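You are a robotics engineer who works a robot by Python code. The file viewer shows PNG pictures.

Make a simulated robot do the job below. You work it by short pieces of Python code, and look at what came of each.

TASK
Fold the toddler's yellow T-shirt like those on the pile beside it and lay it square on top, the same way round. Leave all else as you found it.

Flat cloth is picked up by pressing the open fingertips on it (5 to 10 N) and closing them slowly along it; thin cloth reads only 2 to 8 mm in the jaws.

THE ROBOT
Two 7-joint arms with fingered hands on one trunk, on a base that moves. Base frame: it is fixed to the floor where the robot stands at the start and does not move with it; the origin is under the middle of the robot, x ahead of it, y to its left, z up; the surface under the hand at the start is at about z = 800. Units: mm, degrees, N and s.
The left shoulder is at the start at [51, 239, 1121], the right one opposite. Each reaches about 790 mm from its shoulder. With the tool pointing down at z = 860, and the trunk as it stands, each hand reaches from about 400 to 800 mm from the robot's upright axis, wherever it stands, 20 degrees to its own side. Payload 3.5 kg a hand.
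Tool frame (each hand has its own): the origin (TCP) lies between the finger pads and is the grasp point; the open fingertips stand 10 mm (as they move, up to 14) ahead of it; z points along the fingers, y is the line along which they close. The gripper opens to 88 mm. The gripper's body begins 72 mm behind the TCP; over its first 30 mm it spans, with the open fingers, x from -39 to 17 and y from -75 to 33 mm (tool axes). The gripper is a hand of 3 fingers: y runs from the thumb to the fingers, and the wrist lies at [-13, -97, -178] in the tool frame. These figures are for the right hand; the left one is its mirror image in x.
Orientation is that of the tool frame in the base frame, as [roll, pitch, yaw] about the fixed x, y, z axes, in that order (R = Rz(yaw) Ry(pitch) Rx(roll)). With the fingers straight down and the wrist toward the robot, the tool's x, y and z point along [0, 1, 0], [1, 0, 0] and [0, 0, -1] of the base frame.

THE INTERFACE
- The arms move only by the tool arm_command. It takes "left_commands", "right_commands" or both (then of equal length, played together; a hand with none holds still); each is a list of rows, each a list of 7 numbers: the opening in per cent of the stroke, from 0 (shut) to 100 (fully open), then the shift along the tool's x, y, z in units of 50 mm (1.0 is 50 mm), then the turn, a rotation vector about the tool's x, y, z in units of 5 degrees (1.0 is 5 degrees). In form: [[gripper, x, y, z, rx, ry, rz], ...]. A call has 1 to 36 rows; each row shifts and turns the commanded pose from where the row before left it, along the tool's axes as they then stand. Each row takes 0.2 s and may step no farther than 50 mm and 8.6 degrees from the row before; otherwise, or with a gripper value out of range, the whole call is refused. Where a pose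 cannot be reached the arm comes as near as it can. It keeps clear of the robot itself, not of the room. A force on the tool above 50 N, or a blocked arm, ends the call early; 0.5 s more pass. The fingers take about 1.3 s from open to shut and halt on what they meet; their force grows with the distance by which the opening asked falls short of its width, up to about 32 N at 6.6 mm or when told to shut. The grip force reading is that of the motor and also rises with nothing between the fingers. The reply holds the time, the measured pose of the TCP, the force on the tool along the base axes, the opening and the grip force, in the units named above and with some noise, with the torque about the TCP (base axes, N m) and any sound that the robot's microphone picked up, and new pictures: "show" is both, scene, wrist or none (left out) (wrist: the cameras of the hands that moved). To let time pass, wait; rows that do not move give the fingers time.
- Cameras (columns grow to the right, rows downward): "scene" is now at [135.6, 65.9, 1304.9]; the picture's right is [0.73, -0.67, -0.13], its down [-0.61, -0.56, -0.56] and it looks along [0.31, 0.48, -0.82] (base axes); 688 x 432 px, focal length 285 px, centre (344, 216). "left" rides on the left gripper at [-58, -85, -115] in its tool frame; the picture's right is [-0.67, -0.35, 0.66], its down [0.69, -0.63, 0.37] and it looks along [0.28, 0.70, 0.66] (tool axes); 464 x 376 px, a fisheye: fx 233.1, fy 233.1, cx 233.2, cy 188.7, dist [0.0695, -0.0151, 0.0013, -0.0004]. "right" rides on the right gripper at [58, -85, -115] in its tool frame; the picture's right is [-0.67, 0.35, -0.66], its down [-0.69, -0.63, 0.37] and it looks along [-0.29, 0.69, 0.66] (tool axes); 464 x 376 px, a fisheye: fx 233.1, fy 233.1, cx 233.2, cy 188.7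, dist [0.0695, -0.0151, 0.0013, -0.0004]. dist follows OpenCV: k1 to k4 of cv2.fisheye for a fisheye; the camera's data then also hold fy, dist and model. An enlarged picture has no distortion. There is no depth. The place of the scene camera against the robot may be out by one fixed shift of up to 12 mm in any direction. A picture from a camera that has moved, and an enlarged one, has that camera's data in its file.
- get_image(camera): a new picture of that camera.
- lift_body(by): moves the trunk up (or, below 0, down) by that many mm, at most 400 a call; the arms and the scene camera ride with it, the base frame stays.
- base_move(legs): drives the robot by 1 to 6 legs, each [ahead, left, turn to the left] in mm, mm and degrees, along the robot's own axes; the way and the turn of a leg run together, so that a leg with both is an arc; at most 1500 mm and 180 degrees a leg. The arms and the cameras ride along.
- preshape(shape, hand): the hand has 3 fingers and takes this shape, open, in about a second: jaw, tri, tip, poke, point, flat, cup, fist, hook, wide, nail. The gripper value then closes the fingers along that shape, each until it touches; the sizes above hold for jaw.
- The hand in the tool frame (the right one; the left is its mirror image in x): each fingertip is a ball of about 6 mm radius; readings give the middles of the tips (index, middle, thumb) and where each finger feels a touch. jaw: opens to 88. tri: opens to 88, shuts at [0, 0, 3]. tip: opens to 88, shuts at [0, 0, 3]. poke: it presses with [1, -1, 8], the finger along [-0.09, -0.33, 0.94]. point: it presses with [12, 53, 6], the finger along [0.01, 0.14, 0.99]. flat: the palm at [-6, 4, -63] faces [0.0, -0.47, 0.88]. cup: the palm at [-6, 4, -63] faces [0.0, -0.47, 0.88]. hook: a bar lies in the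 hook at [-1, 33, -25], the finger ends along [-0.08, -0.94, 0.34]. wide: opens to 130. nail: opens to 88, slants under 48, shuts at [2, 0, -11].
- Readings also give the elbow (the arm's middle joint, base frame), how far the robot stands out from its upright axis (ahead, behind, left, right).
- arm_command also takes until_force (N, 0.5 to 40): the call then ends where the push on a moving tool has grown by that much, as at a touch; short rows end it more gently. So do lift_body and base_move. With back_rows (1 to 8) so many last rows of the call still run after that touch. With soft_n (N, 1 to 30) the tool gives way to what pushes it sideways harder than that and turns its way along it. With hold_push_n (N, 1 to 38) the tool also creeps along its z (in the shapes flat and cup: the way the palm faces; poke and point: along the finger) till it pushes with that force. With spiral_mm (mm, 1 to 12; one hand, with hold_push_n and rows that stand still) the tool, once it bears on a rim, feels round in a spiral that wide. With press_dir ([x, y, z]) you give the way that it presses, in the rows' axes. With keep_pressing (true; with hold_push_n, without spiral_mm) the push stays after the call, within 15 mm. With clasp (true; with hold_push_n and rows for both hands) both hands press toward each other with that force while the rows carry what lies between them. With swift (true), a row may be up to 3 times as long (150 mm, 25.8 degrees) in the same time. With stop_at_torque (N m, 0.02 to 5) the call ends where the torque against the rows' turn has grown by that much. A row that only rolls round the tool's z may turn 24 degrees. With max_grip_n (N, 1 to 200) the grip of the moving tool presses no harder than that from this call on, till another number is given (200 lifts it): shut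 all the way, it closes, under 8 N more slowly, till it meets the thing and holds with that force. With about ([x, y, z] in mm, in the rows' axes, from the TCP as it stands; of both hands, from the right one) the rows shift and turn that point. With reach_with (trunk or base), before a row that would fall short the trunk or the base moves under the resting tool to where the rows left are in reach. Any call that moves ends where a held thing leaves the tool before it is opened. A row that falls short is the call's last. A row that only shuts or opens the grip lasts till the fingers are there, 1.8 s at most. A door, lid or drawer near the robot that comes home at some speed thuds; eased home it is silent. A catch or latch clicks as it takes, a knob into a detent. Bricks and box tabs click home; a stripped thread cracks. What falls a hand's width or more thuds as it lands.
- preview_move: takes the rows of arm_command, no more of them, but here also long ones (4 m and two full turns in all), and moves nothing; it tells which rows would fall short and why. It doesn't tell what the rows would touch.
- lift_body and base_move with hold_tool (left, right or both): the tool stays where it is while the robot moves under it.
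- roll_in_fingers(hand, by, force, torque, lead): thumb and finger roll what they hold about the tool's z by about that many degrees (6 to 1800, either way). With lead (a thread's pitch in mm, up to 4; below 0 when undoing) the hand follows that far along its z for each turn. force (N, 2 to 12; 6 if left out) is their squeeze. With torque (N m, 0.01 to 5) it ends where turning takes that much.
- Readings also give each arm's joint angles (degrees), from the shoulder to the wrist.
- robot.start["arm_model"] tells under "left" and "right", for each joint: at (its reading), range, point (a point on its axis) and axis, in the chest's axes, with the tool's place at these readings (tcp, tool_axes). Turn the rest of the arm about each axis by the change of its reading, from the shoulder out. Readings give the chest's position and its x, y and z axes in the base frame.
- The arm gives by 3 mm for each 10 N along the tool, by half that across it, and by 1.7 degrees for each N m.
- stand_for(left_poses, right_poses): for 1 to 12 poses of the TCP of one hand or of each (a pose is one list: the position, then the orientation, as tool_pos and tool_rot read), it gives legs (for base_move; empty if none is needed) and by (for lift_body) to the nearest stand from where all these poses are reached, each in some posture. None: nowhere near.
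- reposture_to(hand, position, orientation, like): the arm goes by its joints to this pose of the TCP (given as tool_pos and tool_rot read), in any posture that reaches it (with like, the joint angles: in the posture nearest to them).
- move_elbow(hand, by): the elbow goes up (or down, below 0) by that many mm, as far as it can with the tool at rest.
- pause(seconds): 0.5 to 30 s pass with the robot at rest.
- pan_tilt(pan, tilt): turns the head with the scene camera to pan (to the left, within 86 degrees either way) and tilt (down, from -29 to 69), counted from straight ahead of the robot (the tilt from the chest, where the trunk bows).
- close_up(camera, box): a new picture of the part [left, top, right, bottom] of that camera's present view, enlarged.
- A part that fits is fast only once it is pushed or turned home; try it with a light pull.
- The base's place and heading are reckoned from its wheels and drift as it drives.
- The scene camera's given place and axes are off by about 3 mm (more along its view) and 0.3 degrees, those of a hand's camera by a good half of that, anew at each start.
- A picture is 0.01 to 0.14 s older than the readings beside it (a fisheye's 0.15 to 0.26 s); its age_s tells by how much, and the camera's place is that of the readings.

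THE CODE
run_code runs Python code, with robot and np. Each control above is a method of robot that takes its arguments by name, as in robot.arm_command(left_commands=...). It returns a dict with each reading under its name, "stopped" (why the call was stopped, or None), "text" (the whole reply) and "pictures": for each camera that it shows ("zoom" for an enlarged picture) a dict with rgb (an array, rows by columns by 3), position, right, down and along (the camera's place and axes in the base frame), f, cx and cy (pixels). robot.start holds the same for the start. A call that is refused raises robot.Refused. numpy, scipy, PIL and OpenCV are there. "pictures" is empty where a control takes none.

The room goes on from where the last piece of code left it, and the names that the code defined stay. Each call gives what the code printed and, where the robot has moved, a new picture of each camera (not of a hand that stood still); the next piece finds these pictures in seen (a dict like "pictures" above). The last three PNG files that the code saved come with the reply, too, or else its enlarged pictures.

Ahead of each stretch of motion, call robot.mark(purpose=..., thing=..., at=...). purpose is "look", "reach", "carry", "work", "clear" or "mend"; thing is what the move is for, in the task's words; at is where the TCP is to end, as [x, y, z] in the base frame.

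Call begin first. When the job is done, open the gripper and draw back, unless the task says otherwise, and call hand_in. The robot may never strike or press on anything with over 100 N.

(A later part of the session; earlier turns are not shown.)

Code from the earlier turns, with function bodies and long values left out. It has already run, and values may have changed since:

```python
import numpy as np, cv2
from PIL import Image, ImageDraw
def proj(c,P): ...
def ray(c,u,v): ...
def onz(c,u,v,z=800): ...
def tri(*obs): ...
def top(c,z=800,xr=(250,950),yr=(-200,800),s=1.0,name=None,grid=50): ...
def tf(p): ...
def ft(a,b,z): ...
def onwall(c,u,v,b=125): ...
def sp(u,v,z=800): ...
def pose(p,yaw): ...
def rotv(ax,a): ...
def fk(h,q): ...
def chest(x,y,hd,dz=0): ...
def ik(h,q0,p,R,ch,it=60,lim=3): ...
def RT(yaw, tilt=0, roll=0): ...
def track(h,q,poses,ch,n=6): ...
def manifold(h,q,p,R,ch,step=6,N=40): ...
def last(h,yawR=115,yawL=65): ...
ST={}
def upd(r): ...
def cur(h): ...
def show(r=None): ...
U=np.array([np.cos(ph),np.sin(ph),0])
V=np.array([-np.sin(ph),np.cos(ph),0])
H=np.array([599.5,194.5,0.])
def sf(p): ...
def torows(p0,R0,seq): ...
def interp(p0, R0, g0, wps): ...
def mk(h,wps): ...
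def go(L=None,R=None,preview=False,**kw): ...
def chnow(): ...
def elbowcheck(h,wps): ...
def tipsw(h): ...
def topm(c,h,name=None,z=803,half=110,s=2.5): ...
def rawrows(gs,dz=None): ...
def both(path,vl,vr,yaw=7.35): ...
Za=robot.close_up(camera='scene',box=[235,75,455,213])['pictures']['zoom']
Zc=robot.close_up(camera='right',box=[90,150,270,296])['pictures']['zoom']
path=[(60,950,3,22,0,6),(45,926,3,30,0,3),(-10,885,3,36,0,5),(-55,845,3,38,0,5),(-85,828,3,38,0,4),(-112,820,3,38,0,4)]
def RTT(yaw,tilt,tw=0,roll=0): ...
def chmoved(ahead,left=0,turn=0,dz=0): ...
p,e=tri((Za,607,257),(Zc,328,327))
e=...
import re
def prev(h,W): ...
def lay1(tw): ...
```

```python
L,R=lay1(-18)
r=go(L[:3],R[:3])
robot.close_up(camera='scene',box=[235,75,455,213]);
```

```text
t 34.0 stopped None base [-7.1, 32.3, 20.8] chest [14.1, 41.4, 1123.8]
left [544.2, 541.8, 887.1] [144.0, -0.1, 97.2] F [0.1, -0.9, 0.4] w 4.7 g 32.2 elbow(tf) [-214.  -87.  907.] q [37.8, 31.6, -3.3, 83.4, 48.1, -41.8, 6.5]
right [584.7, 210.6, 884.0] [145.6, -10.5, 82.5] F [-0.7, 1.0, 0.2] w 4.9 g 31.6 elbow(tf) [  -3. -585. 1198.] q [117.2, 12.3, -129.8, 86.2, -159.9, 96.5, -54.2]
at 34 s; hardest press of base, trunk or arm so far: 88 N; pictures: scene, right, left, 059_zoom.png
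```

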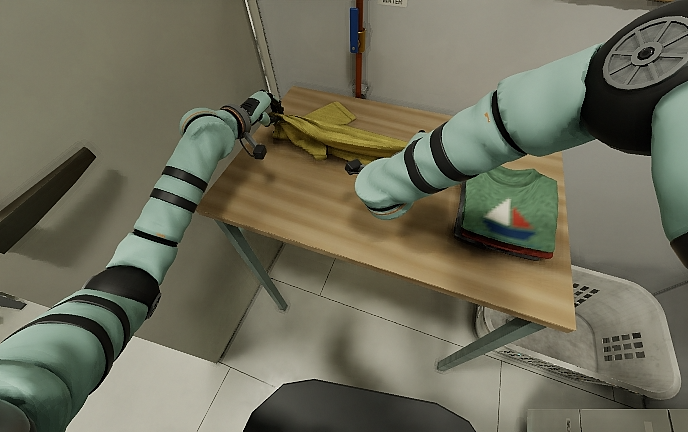

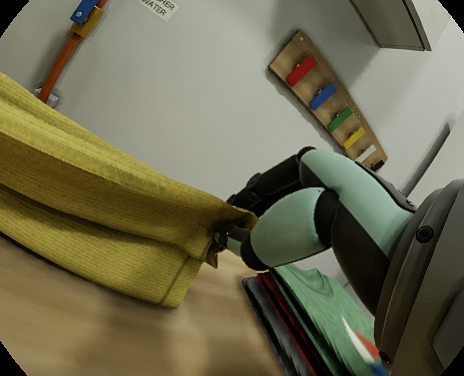

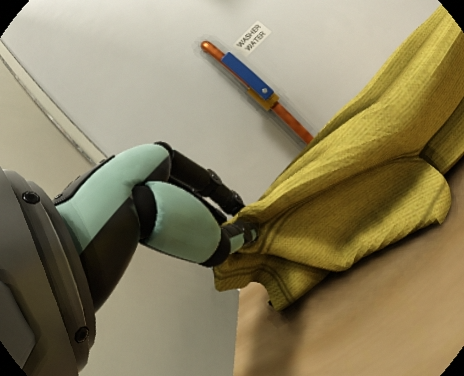

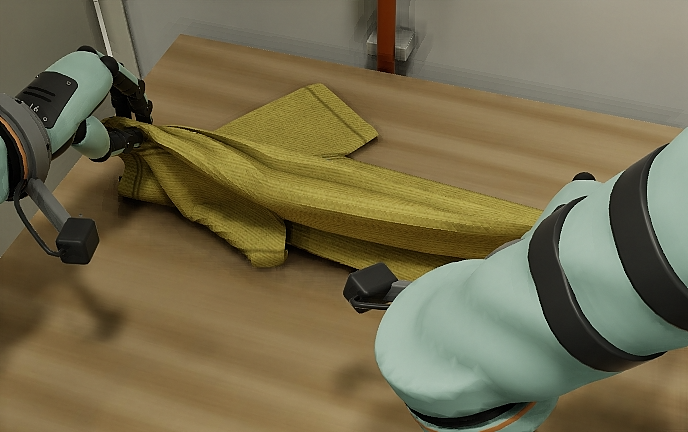

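```python
r=go(L[3:5],R[3:5])
robot.close_up(camera='scene',box=[235,85,455,223]);
```

```text
t 36.6 stopped None base [-7.1, 32.3, 20.8] chest [14.2, 41.1, 1124.6]
left [470.4, 529.5, 828.5] [142.2, 0.3, 97.3] F [0.0, -1.0, 0.1] w 4.7 g 32.5 elbow(tf) [-299.  -85.  873.] q [21.5, 32.1, -2.7, 93.7, 46.8, -32.1, 2.6]
right [514.9, 199.8, 827.7] [143.4, -10.8, 82.7] F [-0.5, 0.9, -0.5] w 4.8 g 32.2 elbow(tf) [ -23. -541. 1161.] q [114.4, 1.8, -133.7, 90.3, -162.0, 107.6, -46.1]
at 37 s; hardest press of base, trunk or arm so far: 88 N; pictures: scene, right, left, 062_zoom.png
```

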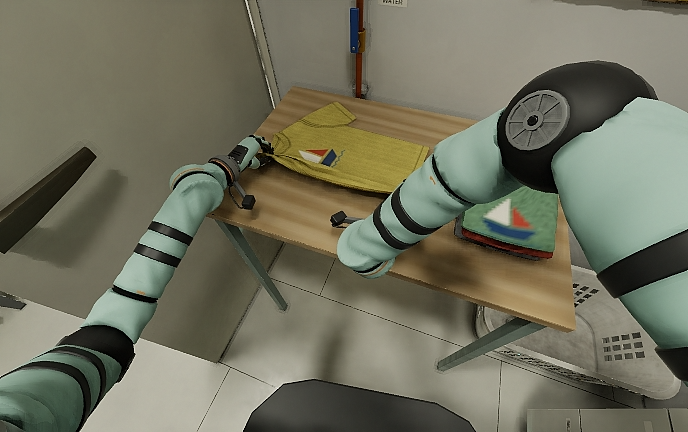

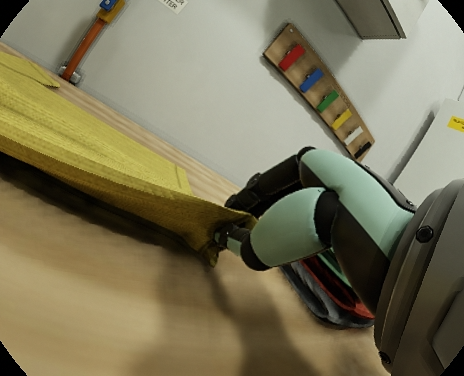

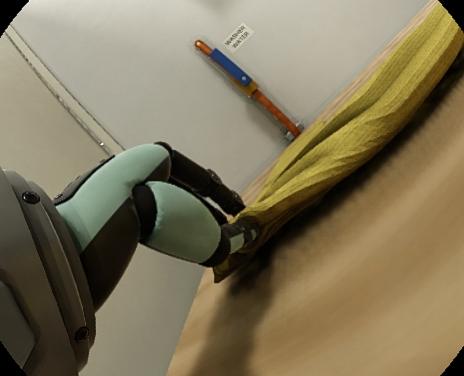

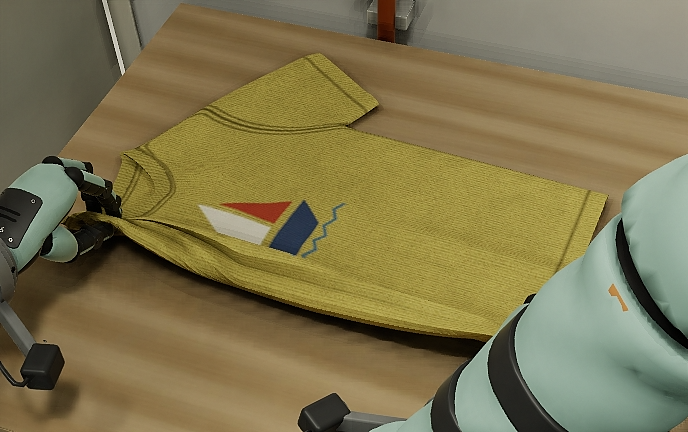

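```python
path2=[(-98,818,3,38,0,3),(-113,815,3,38,0,3)]
L=[(sp(u,347.5+s,z),RT(7.35,t),g,n) for u,z,s,t,g,n in path2]
R=[(sp(u,20.5-s,z),RTT(7.35,t,-18),g,n) for u,z,s,t,g,n in path2]
print(prev('right',R))
r=go(L,R)
print([sf(t).round() for t in tipsw('left')],[sf(t).round() for t in tipsw('right')])
robot.close_up(camera='scene',box=[235,85,455,223]);robot.close_up(camera='right',box=[130,160,300,300]);robot.close_up(camera='left',box=[170,160,340,300]);
```

```text
every row is in reach
t 38.2 stopped None base [-7.1, 32.3, 20.8] chest [13.9, 40.9, 1124.6]
left [441.3, 527.3, 812.3] [141.6, 0.1, 97.8] F [0.4, 0.1, 0.4] w 4.7 g 32.5 elbow(tf) [-328.  -85.  866.] q [15.9, 32.3, -1.9, 97.4, 45.9, -29.4, 1.7]
right [485.4, 198.2, 815.4] [143.1, -11.0, 83.3] F [-0.1, -0.1, 0.1] w 4.8 g 32.0 elbow(tf) [ -30. -528. 1154.] q [114.2, -2.0, -134.2, 92.3, -161.9, 111.2, -43.8]
[array([-104.,  347.,  817.]), array([-108.,  363.,  815.]), array([-117.,  348.,  811.])] [array([-103.,   20.,  820.]), array([-107.,   10.,  817.]), array([-114.,   21.,  814.])]
at 38 s; hardest press of base, trunk or arm so far: 88 N; pictures: scene, right, left, 066_zoom.png, 067_zoom.png, 068_zoom.png
```

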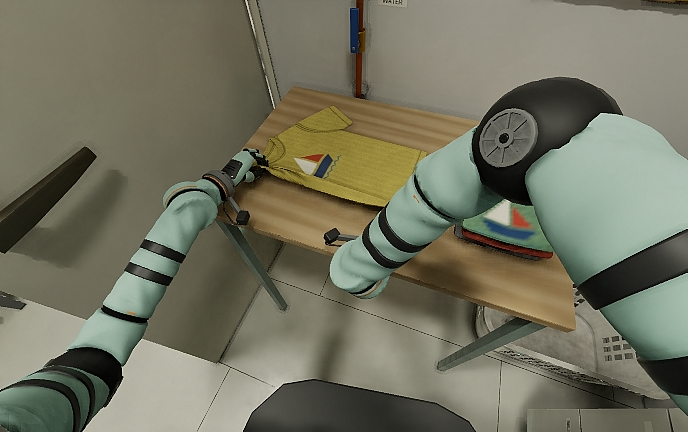

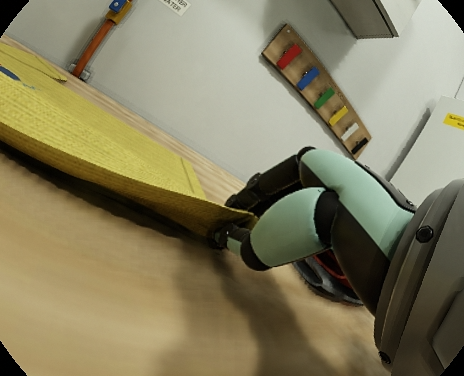

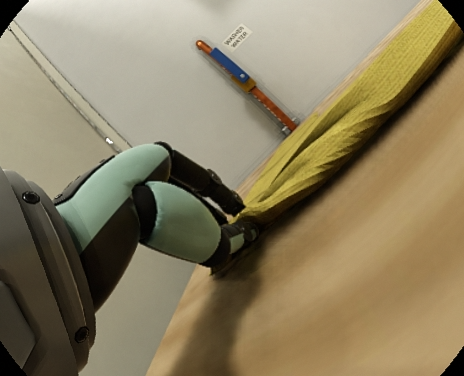

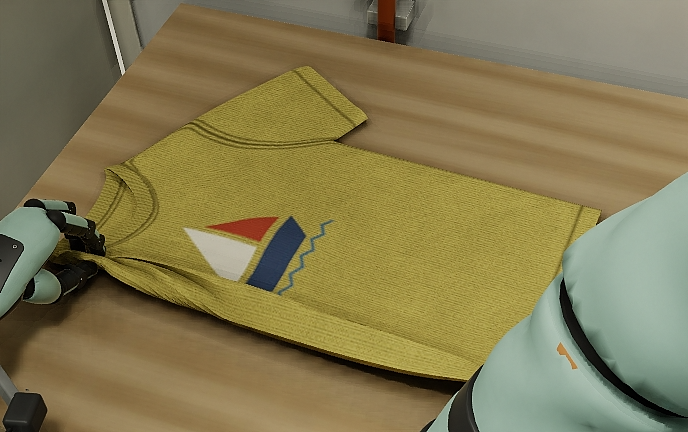

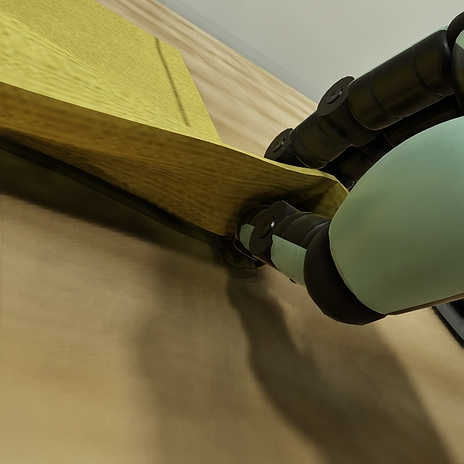

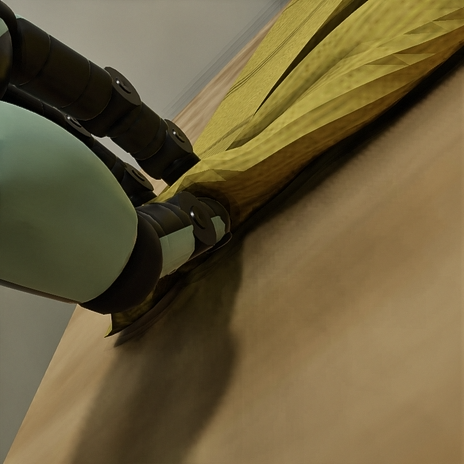

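```python
def rel(h,sg,tw):
    p,R=cur(h);p1=p+R[:,1]*16+[0,0,2]
    return [(p1,R,42,4),(p1,R,42,1),(p1-22*U+sg*14*V+[0,0,2],RTT(7.35,30,tw),42,3),(p1-34*U+sg*32*V+[0,0,14],RTT(7.35,16,tw*0.7),42,3),(p1-15*U+sg*40*V+[0,0,70],RTT(7.35,0,0),42,4)]
L=rel('left',1,0);R=rel('right',-1,-18)
print(prev('right',R),prev('left',L));elbowcheck('left',L)
print([tf(w[0]).round() for w in L+R])
```

```text
every row is in reach every row is in reach
left max elbow b -16.0 forearm b -7.0 min z 869.0 861.0 err 0.1 end q [ 43.  51. -10.  88.  79. -89.  31.] [-222.  -16.  981.]
[array([158., -96., 824.]), array([158., -96., 824.]), array([137., -80., 826.]), array([126., -61., 838.]), array([146., -55., 894.]), array([ 137., -432.,  827.]), array([ 137., -432.,  827.]), array([ 114., -444.,  829.]), array([ 101., -462.,  841.]), array([ 119., -471.,  897.])]
at 38 s; hardest press of base, trunk or arm so far: 88 N; pictures: scene
```

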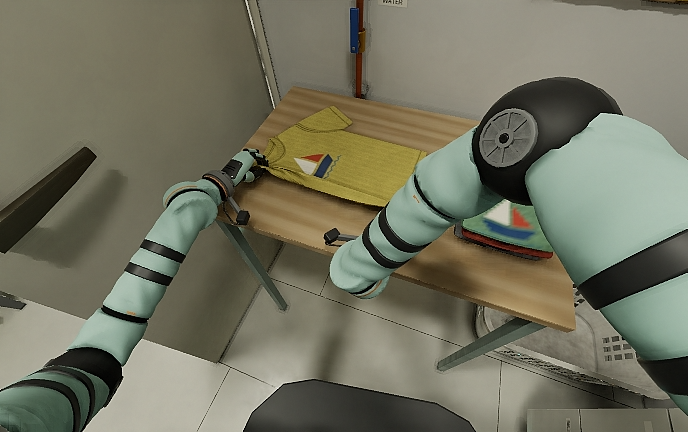

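```python
p,Rl=cur('left');p1=p+Rl[:,1]*16+[0,0,2]
L=[(p1,Rl,42,4),(p1,Rl,42,1),(p1-26*U+[0,0,2],RT(7.35,34),42,3),(p1-42*U+[0,0,14],RT(7.35,26),42,3),(p1-25*U-10*V+[0,0,65],RT(7.35,12),42,4)]
elbowcheck('left',L)
out=track('left',ST['left_joint angles'],[(w[0],w[1]) for w in L],chnow())
assert max(tf(o[2][3])[1] for o in out)<-35
robot.mark(purpose='clear',thing='yellow T-shirt, near fold',at=L[-1][0].round().tolist())
r=go(L,R)
P3=dict(seen)
Zs=robot.close_up(camera='scene',box=[235,85,455,223])['pictures']['zoom']
```

```text
left max elbow b -37.0 forearm b -38.0 min z 869.0 861.0 err 0.2 end q [ 31.  44.  -4. 105.  65. -82.  34.] [-257.  -37.  928.]
t 41.7 stopped None base [-7.1, 32.3, 20.8] chest [15.1, 40.8, 1123.7]
left [430.6, 516.0, 891.0] [168.5, -0.3, 97.1] F [0.4, 0.9, -0.1] w 36.4 g 0.1 elbow(tf) [-259.  -35.  928.] q [31.9, 44.1, -3.8, 105.4, 65.6, -83.4, 34.4]
right [488.7, 151.4, 898.4] [179.9, -0.4, 97.2] F [-0.1, -0.1, 0.4] w 37.5 g 0.1 elbow(tf) [   3. -697. 1267.] q [124.0, 37.4, -119.6, 112.0, -135.5, 70.8, -75.3]
at 42 s; hardest press of base, trunk or arm so far: 88 N; pictures: scene, right, left, 074_zoom.png
```

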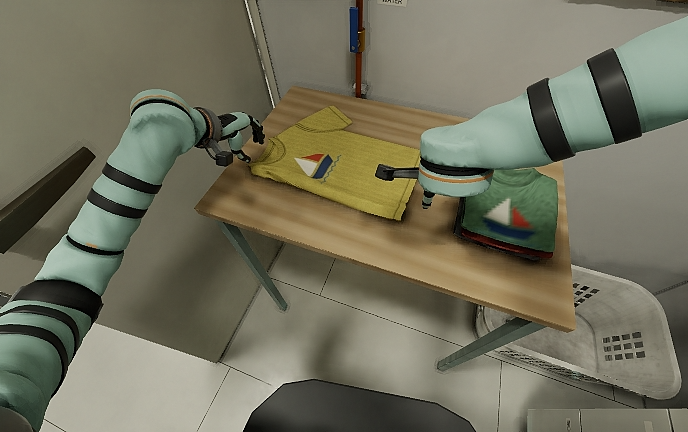

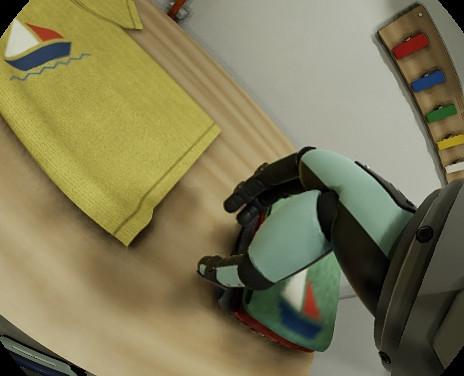

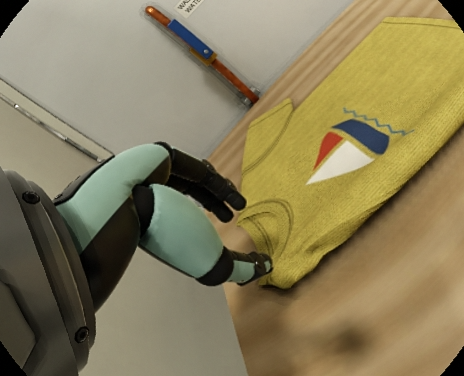

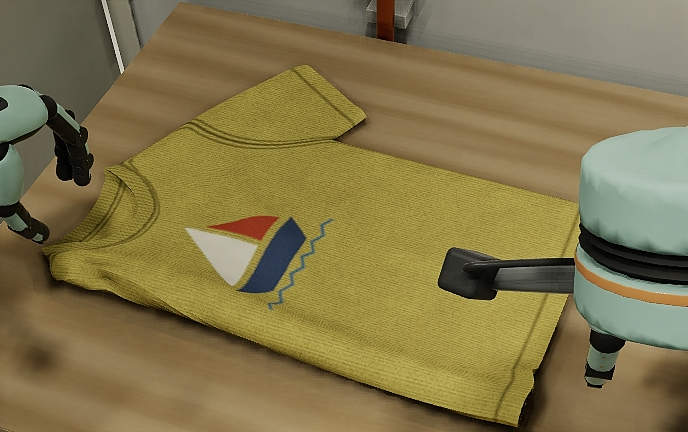

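```python
def tops(c,z=805,ur=(-200,230),vr=(-40,440),s=2,grid=20):
    us=np.arange(ur[1],ur[0],-1/s);vs=np.arange(vr[1],vr[0],-1/s)
    Uu,Vv=np.meshgrid(us,vs,indexing='ij')
    Pw=H+Uu[...,None]*U+Vv[...,None]*V+np.array([0,0,z])
    uv=proj(c,Pw).astype(np.float32)
    im=np.ascontiguousarray(cv2.remap(c['rgb'],uv[...,0]-.5,uv[...,1]-.5,cv2.INTER_CUBIC));ov=im.copy()
    for x in range(int(np.ceil(ur[0]/grid))*grid,int(ur[1])+1,grid):
        r_=int((ur[1]-x)*s);cv2.line(ov,(0,r_),(im.shape[1],r_),(0,255,255),1)
    for y in range(int(np.ceil(vr[0]/grid))*grid,int(vr[1])+1,grid):
        c_=int((vr[1]-y)*s);cv2.line(ov,(c_,0),(c_,im.shape[0]),(0,255,255),1)
    im=cv2.addWeighted(im,.78,ov,.22,0)
    for x in range(int(np.ceil(ur[0]/grid))*grid,int(ur[1])+1,grid): cv2.putText(im,str(x),(0,int((ur[1]-x)*s)-2),0,.35,(255,255,255),1)
    for y in range(int(np.ceil(vr[0]/grid))*grid,int(vr[1])+1,grid): cv2.putText(im,str(y),(int((vr[1]-y)*s)+1,10),0,.35,(255,255,255),1)
    return im
Image.fromarray(tops(Zs,z=807)).save('a.png');Image.fromarray(tops(P3['right'],z=807)).save('b.png')
za=robot.close_up(camera='right',box=[70,150,200,255])['pictures']['zoom'];zb=robot.close_up(camera='left',box=[225,175,385,305])['pictures']['zoom']
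zc=robot.close_up(camera='scene',box=[245,135,335,205])['pictures']['zoom']
Image.fromarray(np.hstack([cv2.resize(z['rgb'],(int(z['rgb'].shape[1]*400/z['rgb'].shape[0]),400)) for z in (za,zb,zc)])).save('c.png')
```

```text
at 42 s; hardest press of base, trunk or arm so far: 88 N; pictures: a.png, b.png, c.png
```

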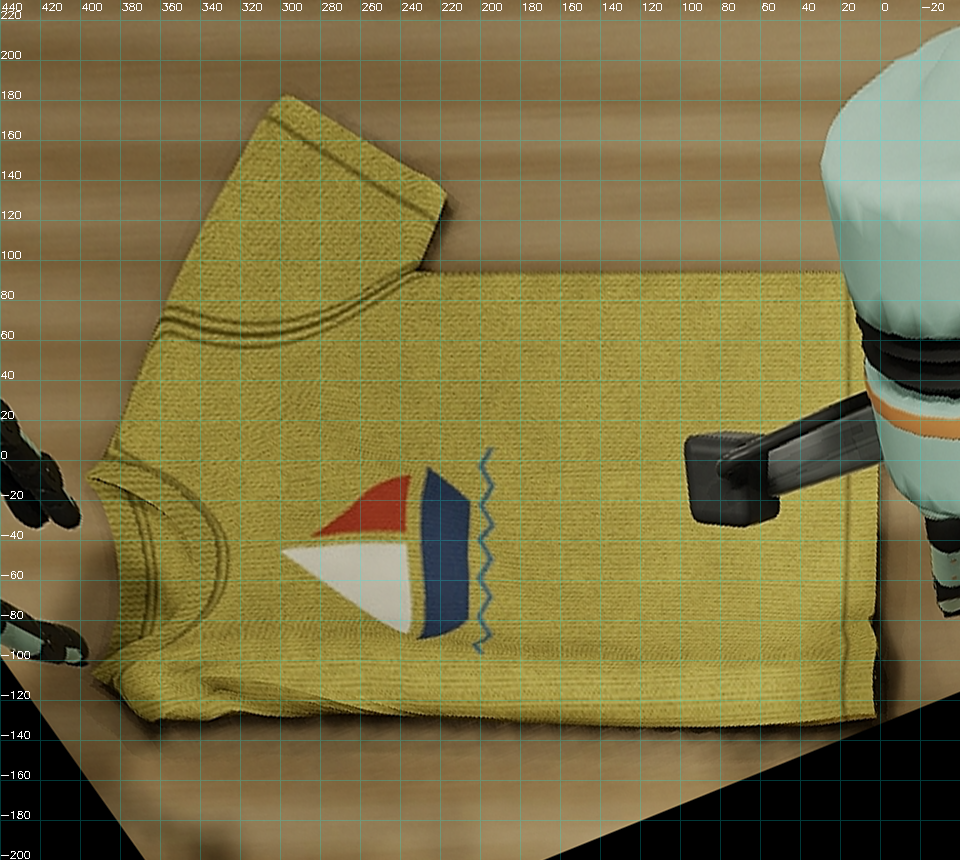

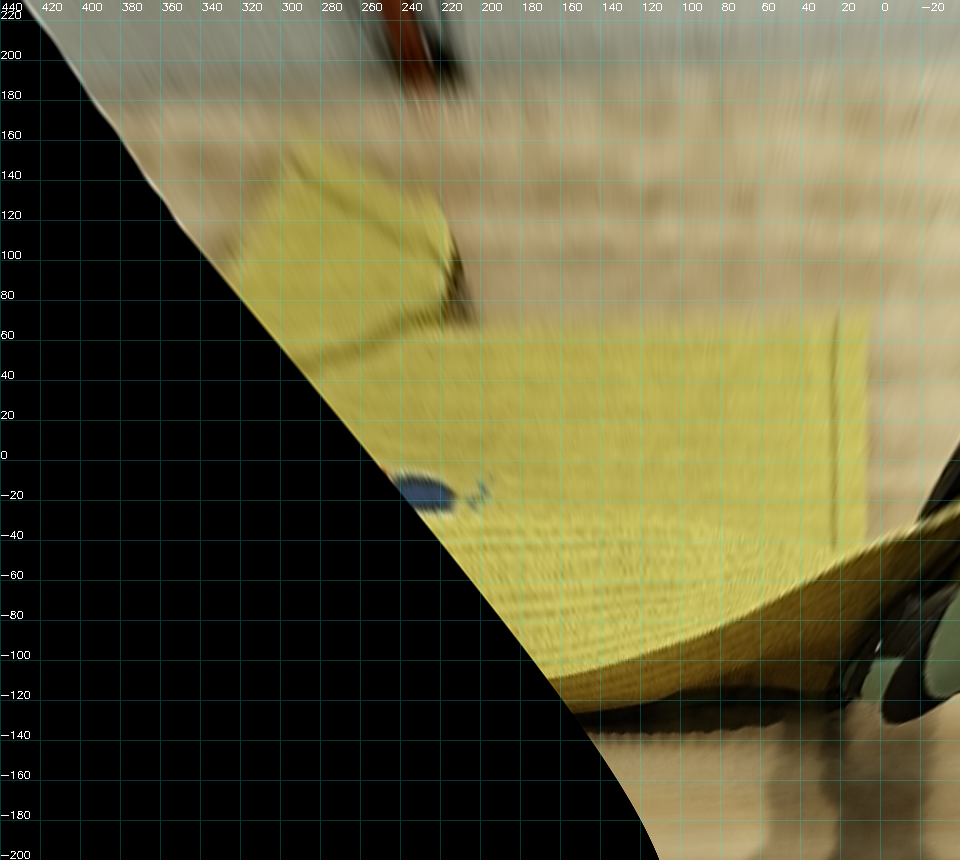

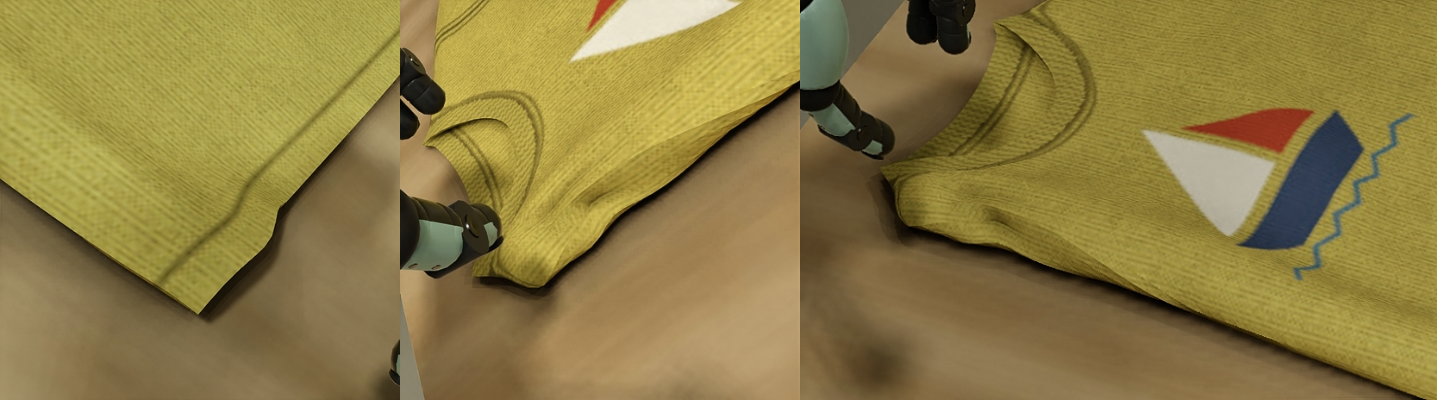

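```python
P3=dict(seen)
vl,vr=345,21
fpath=[(34,850,0,0,0,4),(34,811,0,0,0,2),(10,811,0,0,0,2),(0,835,0,-2,0,3),(-50,895,2,-10,0,5),(-128,948,3,-24,0,7),(-122,925,3,-30,0,3),(-88,885,3,-36,0,4),(-50,846,3,-38,0,4),(-22,827,3,-38,0,3),(10,815,3,-38,0,4),(40,835,3,-30,0,4)]
L,R=both(fpath,vl,vr)
for mv in [(115,-20,0),(125,-10,0),(140,-20,0),(130,0,-5)]:
    ch=chmoved(*mv);print(mv,tf(ch[0]).round())
    for h,W in (('left',L),('right',R)):
        o=track(h,ST[h+'_joint angles'],[(ch[1]@chnow()[1].T@(cur(h)[0]-chnow()[0])+ch[0],ch[1]@chnow()[1].T@cur(h)[1])]+[(w[0],w[1]) for w in W],ch,n=1) if False else None
        o=track(h,ST[h+'_joint angles'],[(w[0],w[1]) for w in W],ch,n=4)
        print(' ',h,'err',[round(x[1]) for x in o],'b',[int(tf(x[2][3])[1]) for x in o],'z',[int(x[2][3][2]) for x in o],o[5][0].round(),o[-2][0].round(),o[-1][0].round())
```

```text
(115, -20, 0) [-250. -490. 1124.]
  left err [0, 0, 0, 0, 0, 0, 0, 0, 0, 0, 0, 0] b [-61, -69, -59, -50, -18, 23, 14, -15, -53, -79, -114, -111] z [946, 932, 925, 935, 972, 1044, 1040, 1020, 1002, 1002, 1020, 1028] [  45.   67.  -16.  108.  118. -126.   68.] [  68.   33.  -29.   42.   87. -115.   35.] [  70.   34.  -28.   44.   84. -107.   32.]
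  right err [0, 0, 0, 0, 0, 0, 0, 0, 0, 0, 0, 0] b [-653, -645, -641, -648, -669, -691, -695, -696, -688, -681, -670, -670] z [1214, 1185, 1191, 1210, 1256, 1281, 1256, 1215, 1179, 1160, 1142, 1161] [ 126.   37. -103.  114. -104.   76.  -90.] [ 102.   27. -107.   68.  -91.   73. -132.] [ 105.   28. -108.   69.  -96.   70. -127.]
(125, -10, 0) [-242. -478. 1124.]
  left err [0, 0, 0, 0, 0, 0, 0, 0, 0, 0, 0, 0] b [-50, -57, -48, -39, -6, 36, 27, -1, -38, -64, -95, -93] z [941, 927, 921, 931, 969, 1044, 1040, 1020, 999, 996, 1010, 1017] [  45.   67.  -16.  111.  118. -126.   71.] [  66.   34.  -28.   49.   89. -118.   40.] [  67.   35.  -27.   51.   85. -110.   37.]
  right err [0, 0, 0, 0, 0, 0, 0, 0, 0, 0, 0, 0] b [-650, -642, -637, -645, -666, -688, -693, -694, -688, -681, -672, -672] z [1219, 1190, 1195, 1214, 1260, 1285, 1260, 1220, 1184, 1166, 1148, 1168] [ 126.   39. -104.  117. -105.   75.  -88.] [ 102.   30. -107.   73.  -92.   71. -129.] [ 105.   31. -109.   74.  -96.   69. -125.]
(140, -20, 0) [-226. -486. 1124.]
  left err [0, 0, 0, 0, 0, 0, 0, 0, 0, 0, 0, 0] b [-48, -57, -48, -38, -4, 36, 29, 2, -31, -56, -85, -84] z [938, 924, 919, 930, 972, 1051, 1045, 1023, 1000, 994, 1001, 1008] [  41.   70.  -14.  114.  119. -124.   70.] [  62.   37.  -28.   56.   93. -120.   44.] [  63.   38.  -27.   58.   88. -113.   40.]
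  right err [0, 0, 0, 0, 0, 0, 0, 0, 0, 0, 0, 0] b [-650, -641, -635, -643, -665, -686, -692, -696, -692, -686, -679, -679] z [1222, 1192, 1196, 1216, 1261, 1284, 1259, 1219, 1184, 1166, 1150, 1170] [ 126.   37. -102.  119. -106.   77.  -85.] [ 102.   30. -107.   76.  -94.   71. -125.] [ 106.   31. -108.   77.  -98.   69. -121.]
(130, 0, -5) [-238. -475. 1124.]
  left err [0, 0, 0, 0, 0, 0, 0, 0, 0, 0, 0, 0] b [-36, -45, -36, -26, 8, 48, 41, 15, -18, -42, -70, -70] z [937, 922, 918, 930, 975, 1058, 1052, 1027, 1001, 992, 996, 1002] [  34.   74.   -8.  116.  119. -121.   71.] [  58.   42.  -26.   61.   95. -122.   47.] [  59.   42.  -24.   62.   89. -115.   44.]
  right err [0, 0, 0, 0, 0, 0, 0, 0, 0, 0, 0, 0] b [-654, -646, -642, -649, -670, -691, -695, -695, -687, -679, -667, -667] z [1213, 1184, 1189, 1209, 1255, 1281, 1256, 1215, 1178, 1158, 1140, 1159] [ 126.   34. -102.  114. -104.   76.  -91.] [ 102.   23. -106.   66.  -92.   74. -134.] [ 106.   24. -107.   68.  -96.   71. -129.]
at 42 s; hardest press of base, trunk or arm so far: 88 N; pictures: none, as the robot has not moved
```

```python
def lowered(h,q,p,R,ch,by):
    m=manifold(h,q,p,R,ch,step=3,N=30);q0,e,pts0=ik(h,q,p,R,ch)
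    i0=int(np.argmin([np.abs(x[0]-q0).sum() for x in m]));zt=pts0[3][2]+by
    best=i0
    for d in (1,-1):
        i=i0
        while 0<=i+d<len(m) and abs(m[i+d][2][3][2]-zt)<abs(m[i][2][3][2]-zt): i+=d
        if abs(m[i][2][3][2]-zt)<abs(m[best][2][3][2]-zt):best=i
    return m[best][0]
for mv in [(115,-45,0),(125,-45,0),(125,-60,0)]:
  for by in (0,-35,-55):
    ch=chmoved(*mv);h='left'
    q=lowered(h,ST['left_joint angles'],*cur(h),chnow(),by)
    o=track(h,q,[(w[0],w[1]) for w in L],ch,n=4)
    print(mv,by,'err',max(round(x[1]) for x in o),'maxb',max(int(tf(x[2][3])[1]) for x in o),max(int(tf(x[2][4])[1]) for x in o),'pinch elbow',tf(o[1][2][3]).round(),tf(o[1][2][4]).round(),'top',tf(o[5][2][3]).round(),o[5][0].round(),o[-2][0].round())
  o=track('right',ST['right_joint angles'],[(w[0],w[1]) for w in R],ch,n=4);print('   right',max(round(x[1]) for x in o),o[1][0].round(),o[-2][0].round())
```

```text
(115, -45, 0) 0 err 0 maxb 5 -6 pinch elbow [-85. -86. 936.] [ 10. -74. 939.] top [-138.    5. 1049.] [  43.   69.  -14.  106.  118. -124.   63.] [  69.   35.  -29.   40.   87. -113.   31.]
(115, -45, 0) -35 err 0 maxb -14 -20 pinch elbow [ -77. -122.  911.] [  16. -102.  920.] top [-124.  -14. 1008.] [  41.   59.   -4.  106.  121. -140.   71.] [  67.   31.  -15.   40.   77. -118.   30.]
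(115, -45, 0) -55 err 0 maxb -34 -34 pinch elbow [ -65. -161.  896.] [  25. -132.  909.] top [-111.  -34.  981.] [  41.   52.    2.  106.  127. -157.   80.] [  66.   27.   -3.   39.   66. -121.   28.]
   right 0 [ 111.   20. -119.   88. -135.   67.  -77.] [ 101.   23. -105.   64.  -92.   75. -132.]
(125, -45, 0) 0 err 0 maxb 10 -2 pinch elbow [-84. -81. 933.] [ 11. -71. 937.] top [-137.   10. 1052.] [  41.   71.  -13.  108.  118. -123.   63.] [  66.   37.  -28.   46.   90. -116.   35.]
(125, -45, 0) -35 err 0 maxb -8 -15 pinch elbow [ -76. -118.  906.] [  17. -100.  917.] top [-123.   -8. 1011.] [  39.   61.   -4.  108.  121. -139.   71.] [  64.   32.  -15.   46.   80. -122.   34.]
(125, -45, 0) -55 err 0 maxb -27 -29 pinch elbow [ -63. -160.  890.] [  27. -132.  905.] top [-111.  -27.  983.] [  39.   53.    2.  108.  128. -156.   81.] [  63.   26.   -1.   46.   68. -127.   32.]
   right 0 [ 112.   20. -119.   90. -137.   68.  -75.] [ 102.   24. -105.   67.  -93.   74. -129.]
(125, -60, 0) 0 err 0 maxb -1 -10 pinch elbow [-85. -91. 935.] [ 10. -77. 939.] top [-1.420e+02 -1.000e+00  1.055e+03] [  39.   72.  -11.  107.  118. -121.   60.] [  66.   38.  -28.   45.   90. -115.   32.]
(125, -60, 0) -35 err 0 maxb -19 -23 pinch elbow [ -76. -128.  909.] [  17. -106.  918.] top [-128.  -19. 1013.] [  38.   62.   -2.  107.  121. -138.   68.] [  64.   33.  -15.   45.   80. -120.   31.]
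(125, -60, 0) -55 err 0 maxb -38 -37 pinch elbow [ -62. -169.  893.] [  28. -137.  906.] top [-114.  -39.  984.] [  38.   54.    4.  107.  127. -155.   77.] [  63.   28.   -0.   44.   68. -125.   29.]
   right 0 [ 112.   18. -119.   88. -135.   69.  -76.] [ 101.   22. -104.   65.  -93.   75. -129.]
at 42 s; hardest press of base, trunk or arm so far: 88 N; pictures: none, as the robot has not moved
```

```python
robot.mark(purpose='reach',thing='yellow T-shirt, far fold line at shoulder and hem',at=sp(34,345,811).round().tolist())
r=upd(robot.base_move(legs=[[125,-60,0]]));show()
r=upd(robot.move_elbow(hand='left',by=-42));show();print(r['text'][-300:])
```

```text
t 43.6 stopped None base [131.5, 18.3, 20.4] chest [152.2, 28.0, 1124.4]
left [569.1, 501.9, 890.3] [168.3, -0.3, 96.8] F [1.2, -0.2, 0.2] w 36.4 g 0.1 elbow(tf) [-122.  -76.  928.] q [31.9, 44.0, -3.8, 105.4, 65.5, -83.3, 34.4]
right [626.1, 137.5, 897.7] [179.9, -0.3, 97.1] F [0.1, 0.3, 0.5] w 37.5 g 0.1 elbow(tf) [ 136. -738. 1267.] q [124.1, 37.3, -119.5, 112.1, -135.6, 70.9, -75.2]
t 44.4 stopped None base [131.2, 18.3, 20.4] chest [152.6, 27.0, 1123.1]
left [569.3, 501.9, 890.0] [168.3, -0.1, 96.8] F [-0.7, -0.6, -0.6] w 36.4 g 0.0 elbow(tf) [-105. -136.  889.] q [32.5, 28.5, 8.7, 105.2, 62.4, -95.8, 25.9]
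right [626.4, 137.4, 897.3] [-180.0, -0.3, 97.1] F [0.4, 0.0, 0.4] w 37.5 g 0.1 elbow(tf) [ 136. -734. 1267.] q [123.9, 37.2, -119.6, 111.9, -135.6, 70.8, -75.2]
, y, heading: [131.2, 18.3, 20.4]
stands out: [632.0, 253.0, 433.0, 330.0]
chest position: [152.6, 27.0, 1123.1]
chest axes: [[0.9228, 0.3451, -0.1715], [-0.3503, 0.9366, -0.0004], [0.1605, 0.0605, 0.9852]]
head pan, tilt: [10.0, 46.0]
hardest press of base, trunk or arm so far: 88 N
stops so far: 1
at 44 s; hardest press of base, trunk or arm so far: 88 N; pictures: scene, right, left
```

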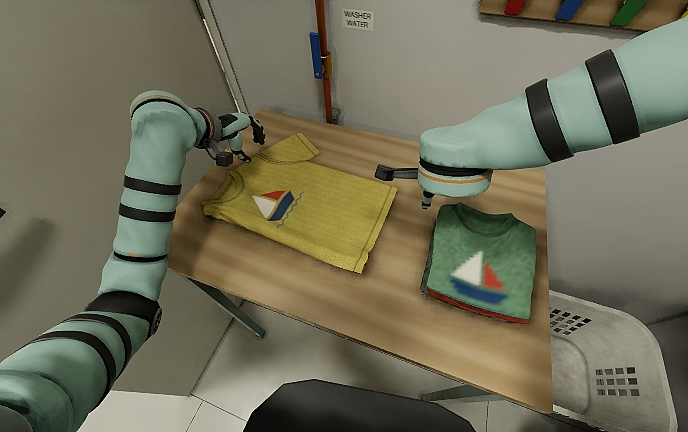

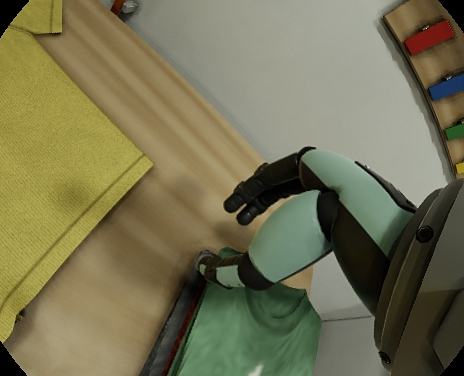

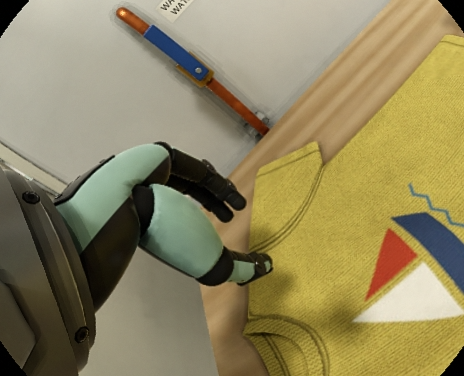

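```python
P4=dict(seen)
Zs=robot.close_up(camera='scene',box=[185,125,425,285])['pictures']['zoom']
Image.fromarray(tops(Zs,z=804)).save('a.png');Image.fromarray(tops(P4['left'],z=804)).save('b.png');Image.fromarray(tops(P4['right'],z=804)).save('c.png')
o=track('left',ST['left_joint angles'],[(w[0],w[1]) for w in L],chnow(),n=4)
for q,e,pts in o: print(q.round(),round(e,1),tf(pts[3]).round(),tf(pts[4]).round())
```

```text
[ 41.  31.   6.  84.  64. -98.  21.] 0.0 [ -64. -130.  916.] [  27. -108.  937.]
[ 39.  29.   5.  81.  60. -90.  16.] 0.1 [ -73. -137.  905.] [  19. -113.  916.]
[ 35.  30.   6.  88.  62. -93.  18.] 0.0 [ -94. -132.  895.] [  -3. -109.  909.]
[  36.   31.    7.   91.   66. -101.   24.] 0.1 [ -91. -125.  902.] [  -1. -103.  924.]
[  37.   39.    8.  100.   86. -126.   43.] 0.0 [-93. -94. 928.] [ -7. -78. 967.]
[  38.   60.   -1.  106.  122. -142.   69.] 0.0 [-125.  -25. 1006.] [ -38.  -27. 1046.]
[  41.   59.   -7.  101.  122. -143.   70.] 0.1 [-111.  -31. 1006.] [ -21.  -32. 1038.]
[  47.   51.  -12.   87.  116. -146.   66.] 0.0 [-70. -61. 989.] [  23.  -54. 1010.]
[  51.   40.  -10.   72.   99. -143.   54.] 0.0 [ -34. -104.  972.] [ 60. -86. 982.]
[  56.   35.   -9.   60.   87. -134.   42.] 0.0 [ -10. -126.  978.] [  84. -103.  978.]
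[  64.   32.  -12.   44.   77. -121.   30.] 0.0 [  21. -148. 1004.] [ 112. -119.  991.]
[  65.   33.  -11.   45.   75. -114.   27.] 0.2 [  24. -145. 1011.] [ 115. -118. 1004.]
at 44 s; hardest press of base, trunk or arm so far: 88 N; pictures: a.png, b.png, c.png
```

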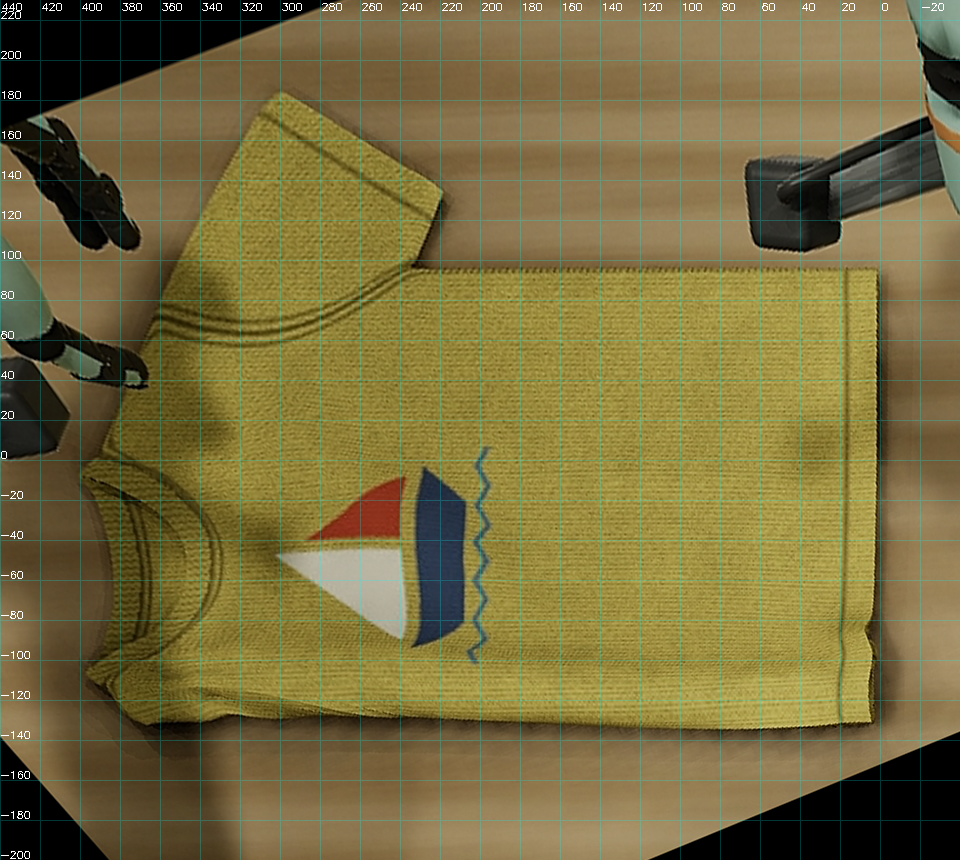

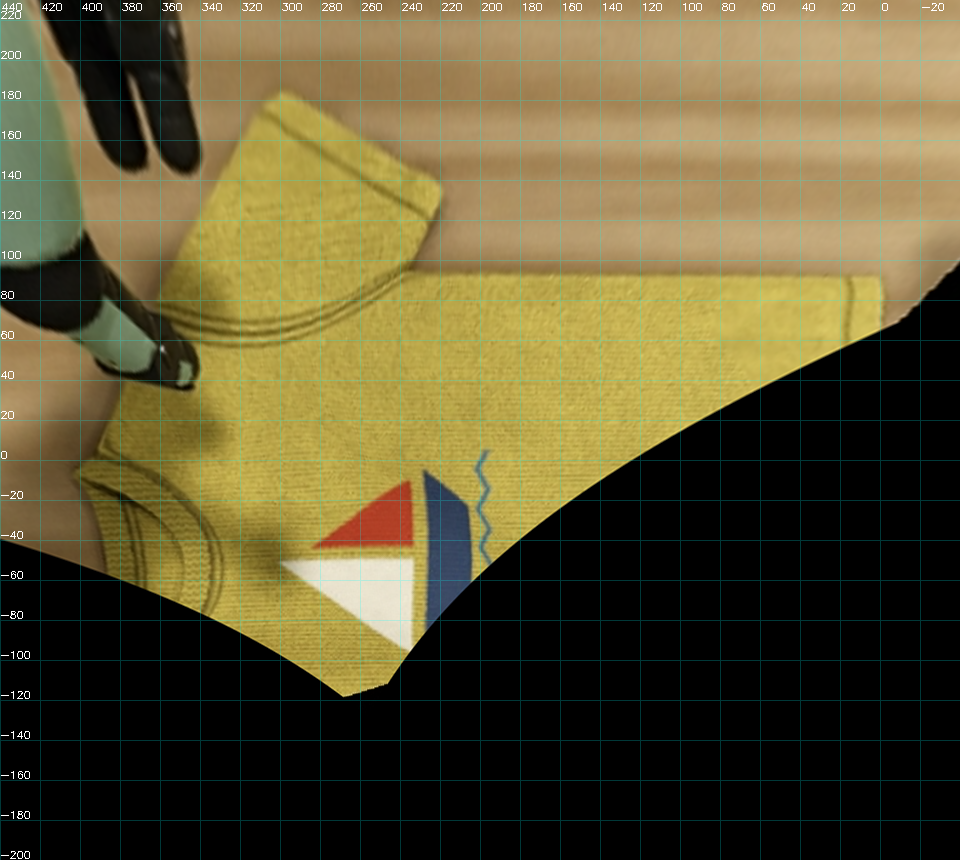

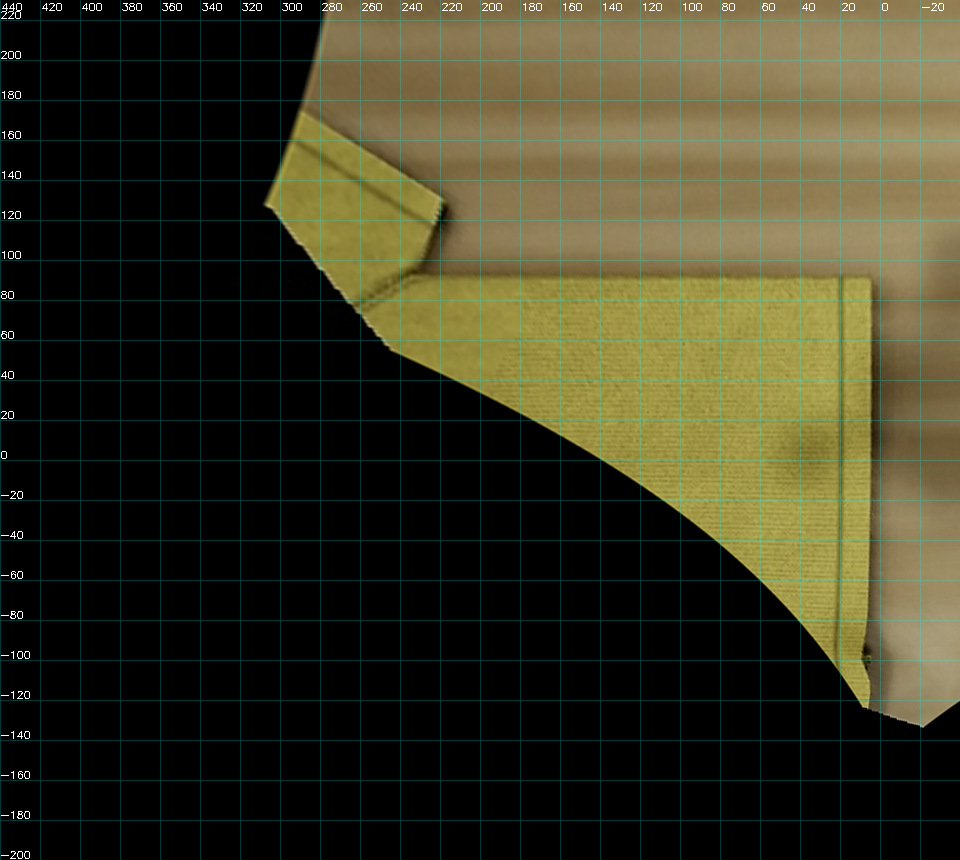

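```python
G={'left':58,'right':58}
vl,vr=346,24
L=[(sp(34,vl,850),RT(7.35,1),58,4),(sp(34,vl,826),RT(7.35,1),58,3)]
R=[(sp(34,vr,850),RT(7.35,1),58,4),(sp(34,vr,826),RT(7.35,1),58,3)]
r=go(L,R,show='wrist')
print([sf(t).round() for t in tipsw('left')],[sf(t).round() for t in tipsw('right')])
Image.fromarray(np.hstack([topm(r['pictures'][h],h) for h in ('left','right')])).save('a.png')
```

```text
t 46.3 stopped None base [131.2, 18.3, 20.4] chest [153.2, 27.5, 1124.8]
left [589.5, 543.6, 825.1] [179.1, -0.1, 97.5] F [0.2, 0.8, -0.3] w 49.2 g 0.1 elbow(tf) [ -78. -132.  907.] q [38.7, 29.9, 5.4, 84.1, 61.1, -92.0, 18.5]
right [630.0, 223.9, 826.6] [179.1, 0.0, 97.3] F [0.2, 0.4, 0.2] w 49.3 g 0.0 elbow(tf) [ 137. -653. 1197.] q [114.3, 18.4, -118.2, 88.7, -134.3, 69.7, -76.8]
[array([ 66., 343., 822.]), array([ 66., 357., 823.]), array([  3., 347., 822.])] [array([ 65.,  30., 824.]), array([ 65.,  16., 824.]), array([  2.,  25., 824.])]
at 46 s; hardest press of base, trunk or arm so far: 88 N; pictures: scene, right, left, a.png
```

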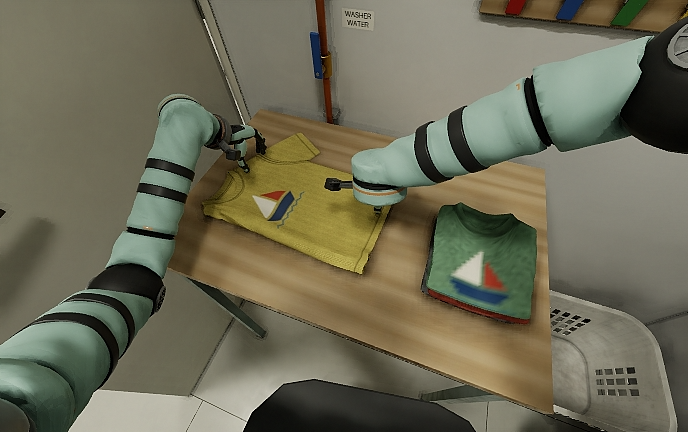

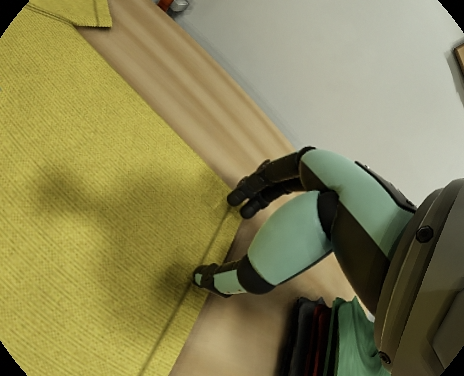

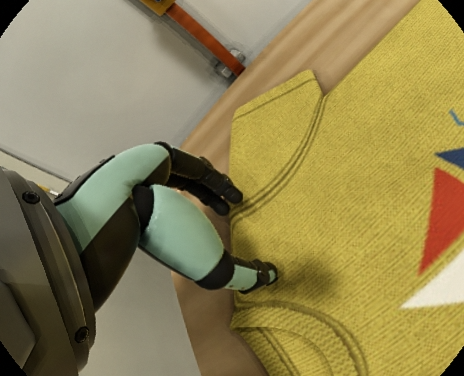

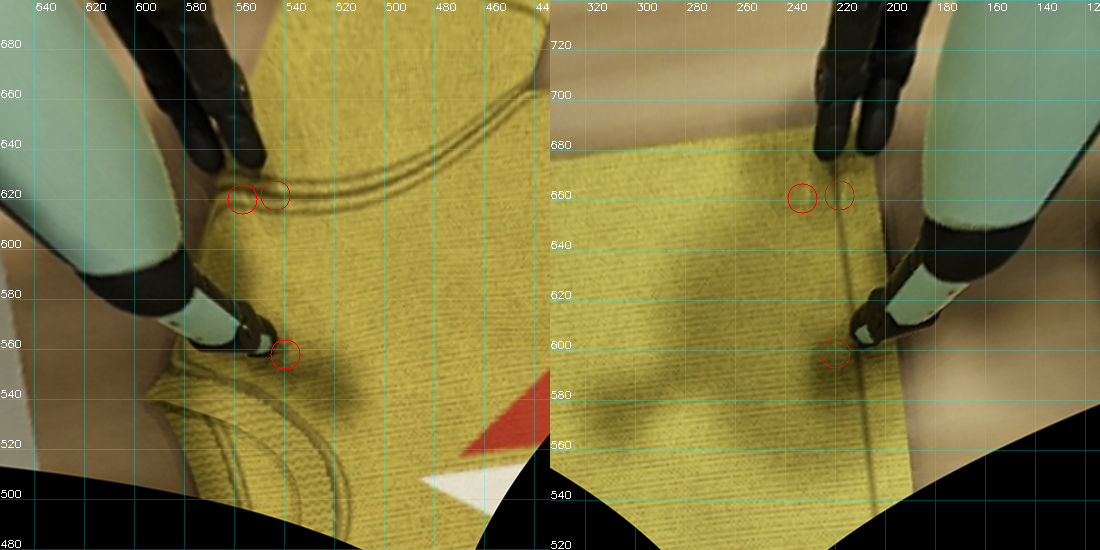

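```python
r=upd(robot.arm_command(left_commands=rawrows([58]*7,[6,3,1]),right_commands=rawrows([58]*7,[6,4,1]),hold_push_n=7));show()
print(ST['left_moment'],ST['right_moment'])
rows=[]
for g in np.linspace(58,0,15)[1:]:
    sh=-1.0/50 if g>3 else 0
    rows+= [[float(g),0,sh,0,0,0,0],[float(g),0,sh,0,0,0,0]]
rows+=rawrows([0,0,0])
r=upd(robot.arm_command(left_commands=rows,right_commands=rows,hold_push_n=7));show()
G={'left':0,'right':0}
print([sf(t).round() for t in tipsw('left')],[sf(t).round() for t in tipsw('right')])
robot.close_up(camera='scene',box=[185,125,425,285]);robot.close_up(camera='left',box=[150,150,330,330]);robot.close_up(camera='right',box=[130,150,310,330]);
```

```text
t 48.2 stopped None base [131.2, 18.3, 20.4] chest [150.8, 25.8, 1124.1]
left [589.0, 542.1, 810.3] [179.1, -0.2, 97.5] F [1.2, 0.3, 8.0] w 52.3 g 0.0 elbow(tf) [ -75. -136.  903.] q [38.2, 29.4, 4.8, 82.2, 59.6, -89.1, 16.6]
right [631.1, 224.0, 811.5] [179.3, -0.2, 97.4] F [-0.5, -0.4, 9.1] w 52.5 g 0.0 elbow(tf) [ 142. -649. 1178.] q [112.2, 17.1, -118.8, 86.6, -135.2, 68.8, -76.2]
[0.01, 0.21, -0.07] [-0.02, 0.09, -0.05]
t 54.9 stopped None base [131.2, 18.3, 20.4] chest [150.9, 25.7, 1124.1]
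left [562.5, 539.1, 811.3] [178.7, -0.1, 97.5] F [-0.7, 0.5, 7.4] w 2.7 g 32.0 elbow(tf) [-101. -130.  894.] q [33.3, 30.3, 6.0, 89.1, 61.6, -91.1, 18.5]
right [603.9, 220.3, 810.8] [178.8, -0.1, 97.3] F [0.9, -0.5, 6.2] w 7.5 g 31.3 elbow(tf) [ 140. -641. 1188.] q [113.6, 16.0, -119.0, 91.4, -137.5, 71.6, -71.5]
[array([ 17., 341., 809.]), array([ 11., 357., 811.]), array([  5., 344., 810.])] [array([ 18.,  30., 809.]), array([ 17.,  17., 809.]), array([  4.,  25., 811.])]
at 55 s; hardest press of base, trunk or arm so far: 88 N; pictures: scene, right, left, 087_zoom.png, 088_zoom.png, 089_zoom.png
```

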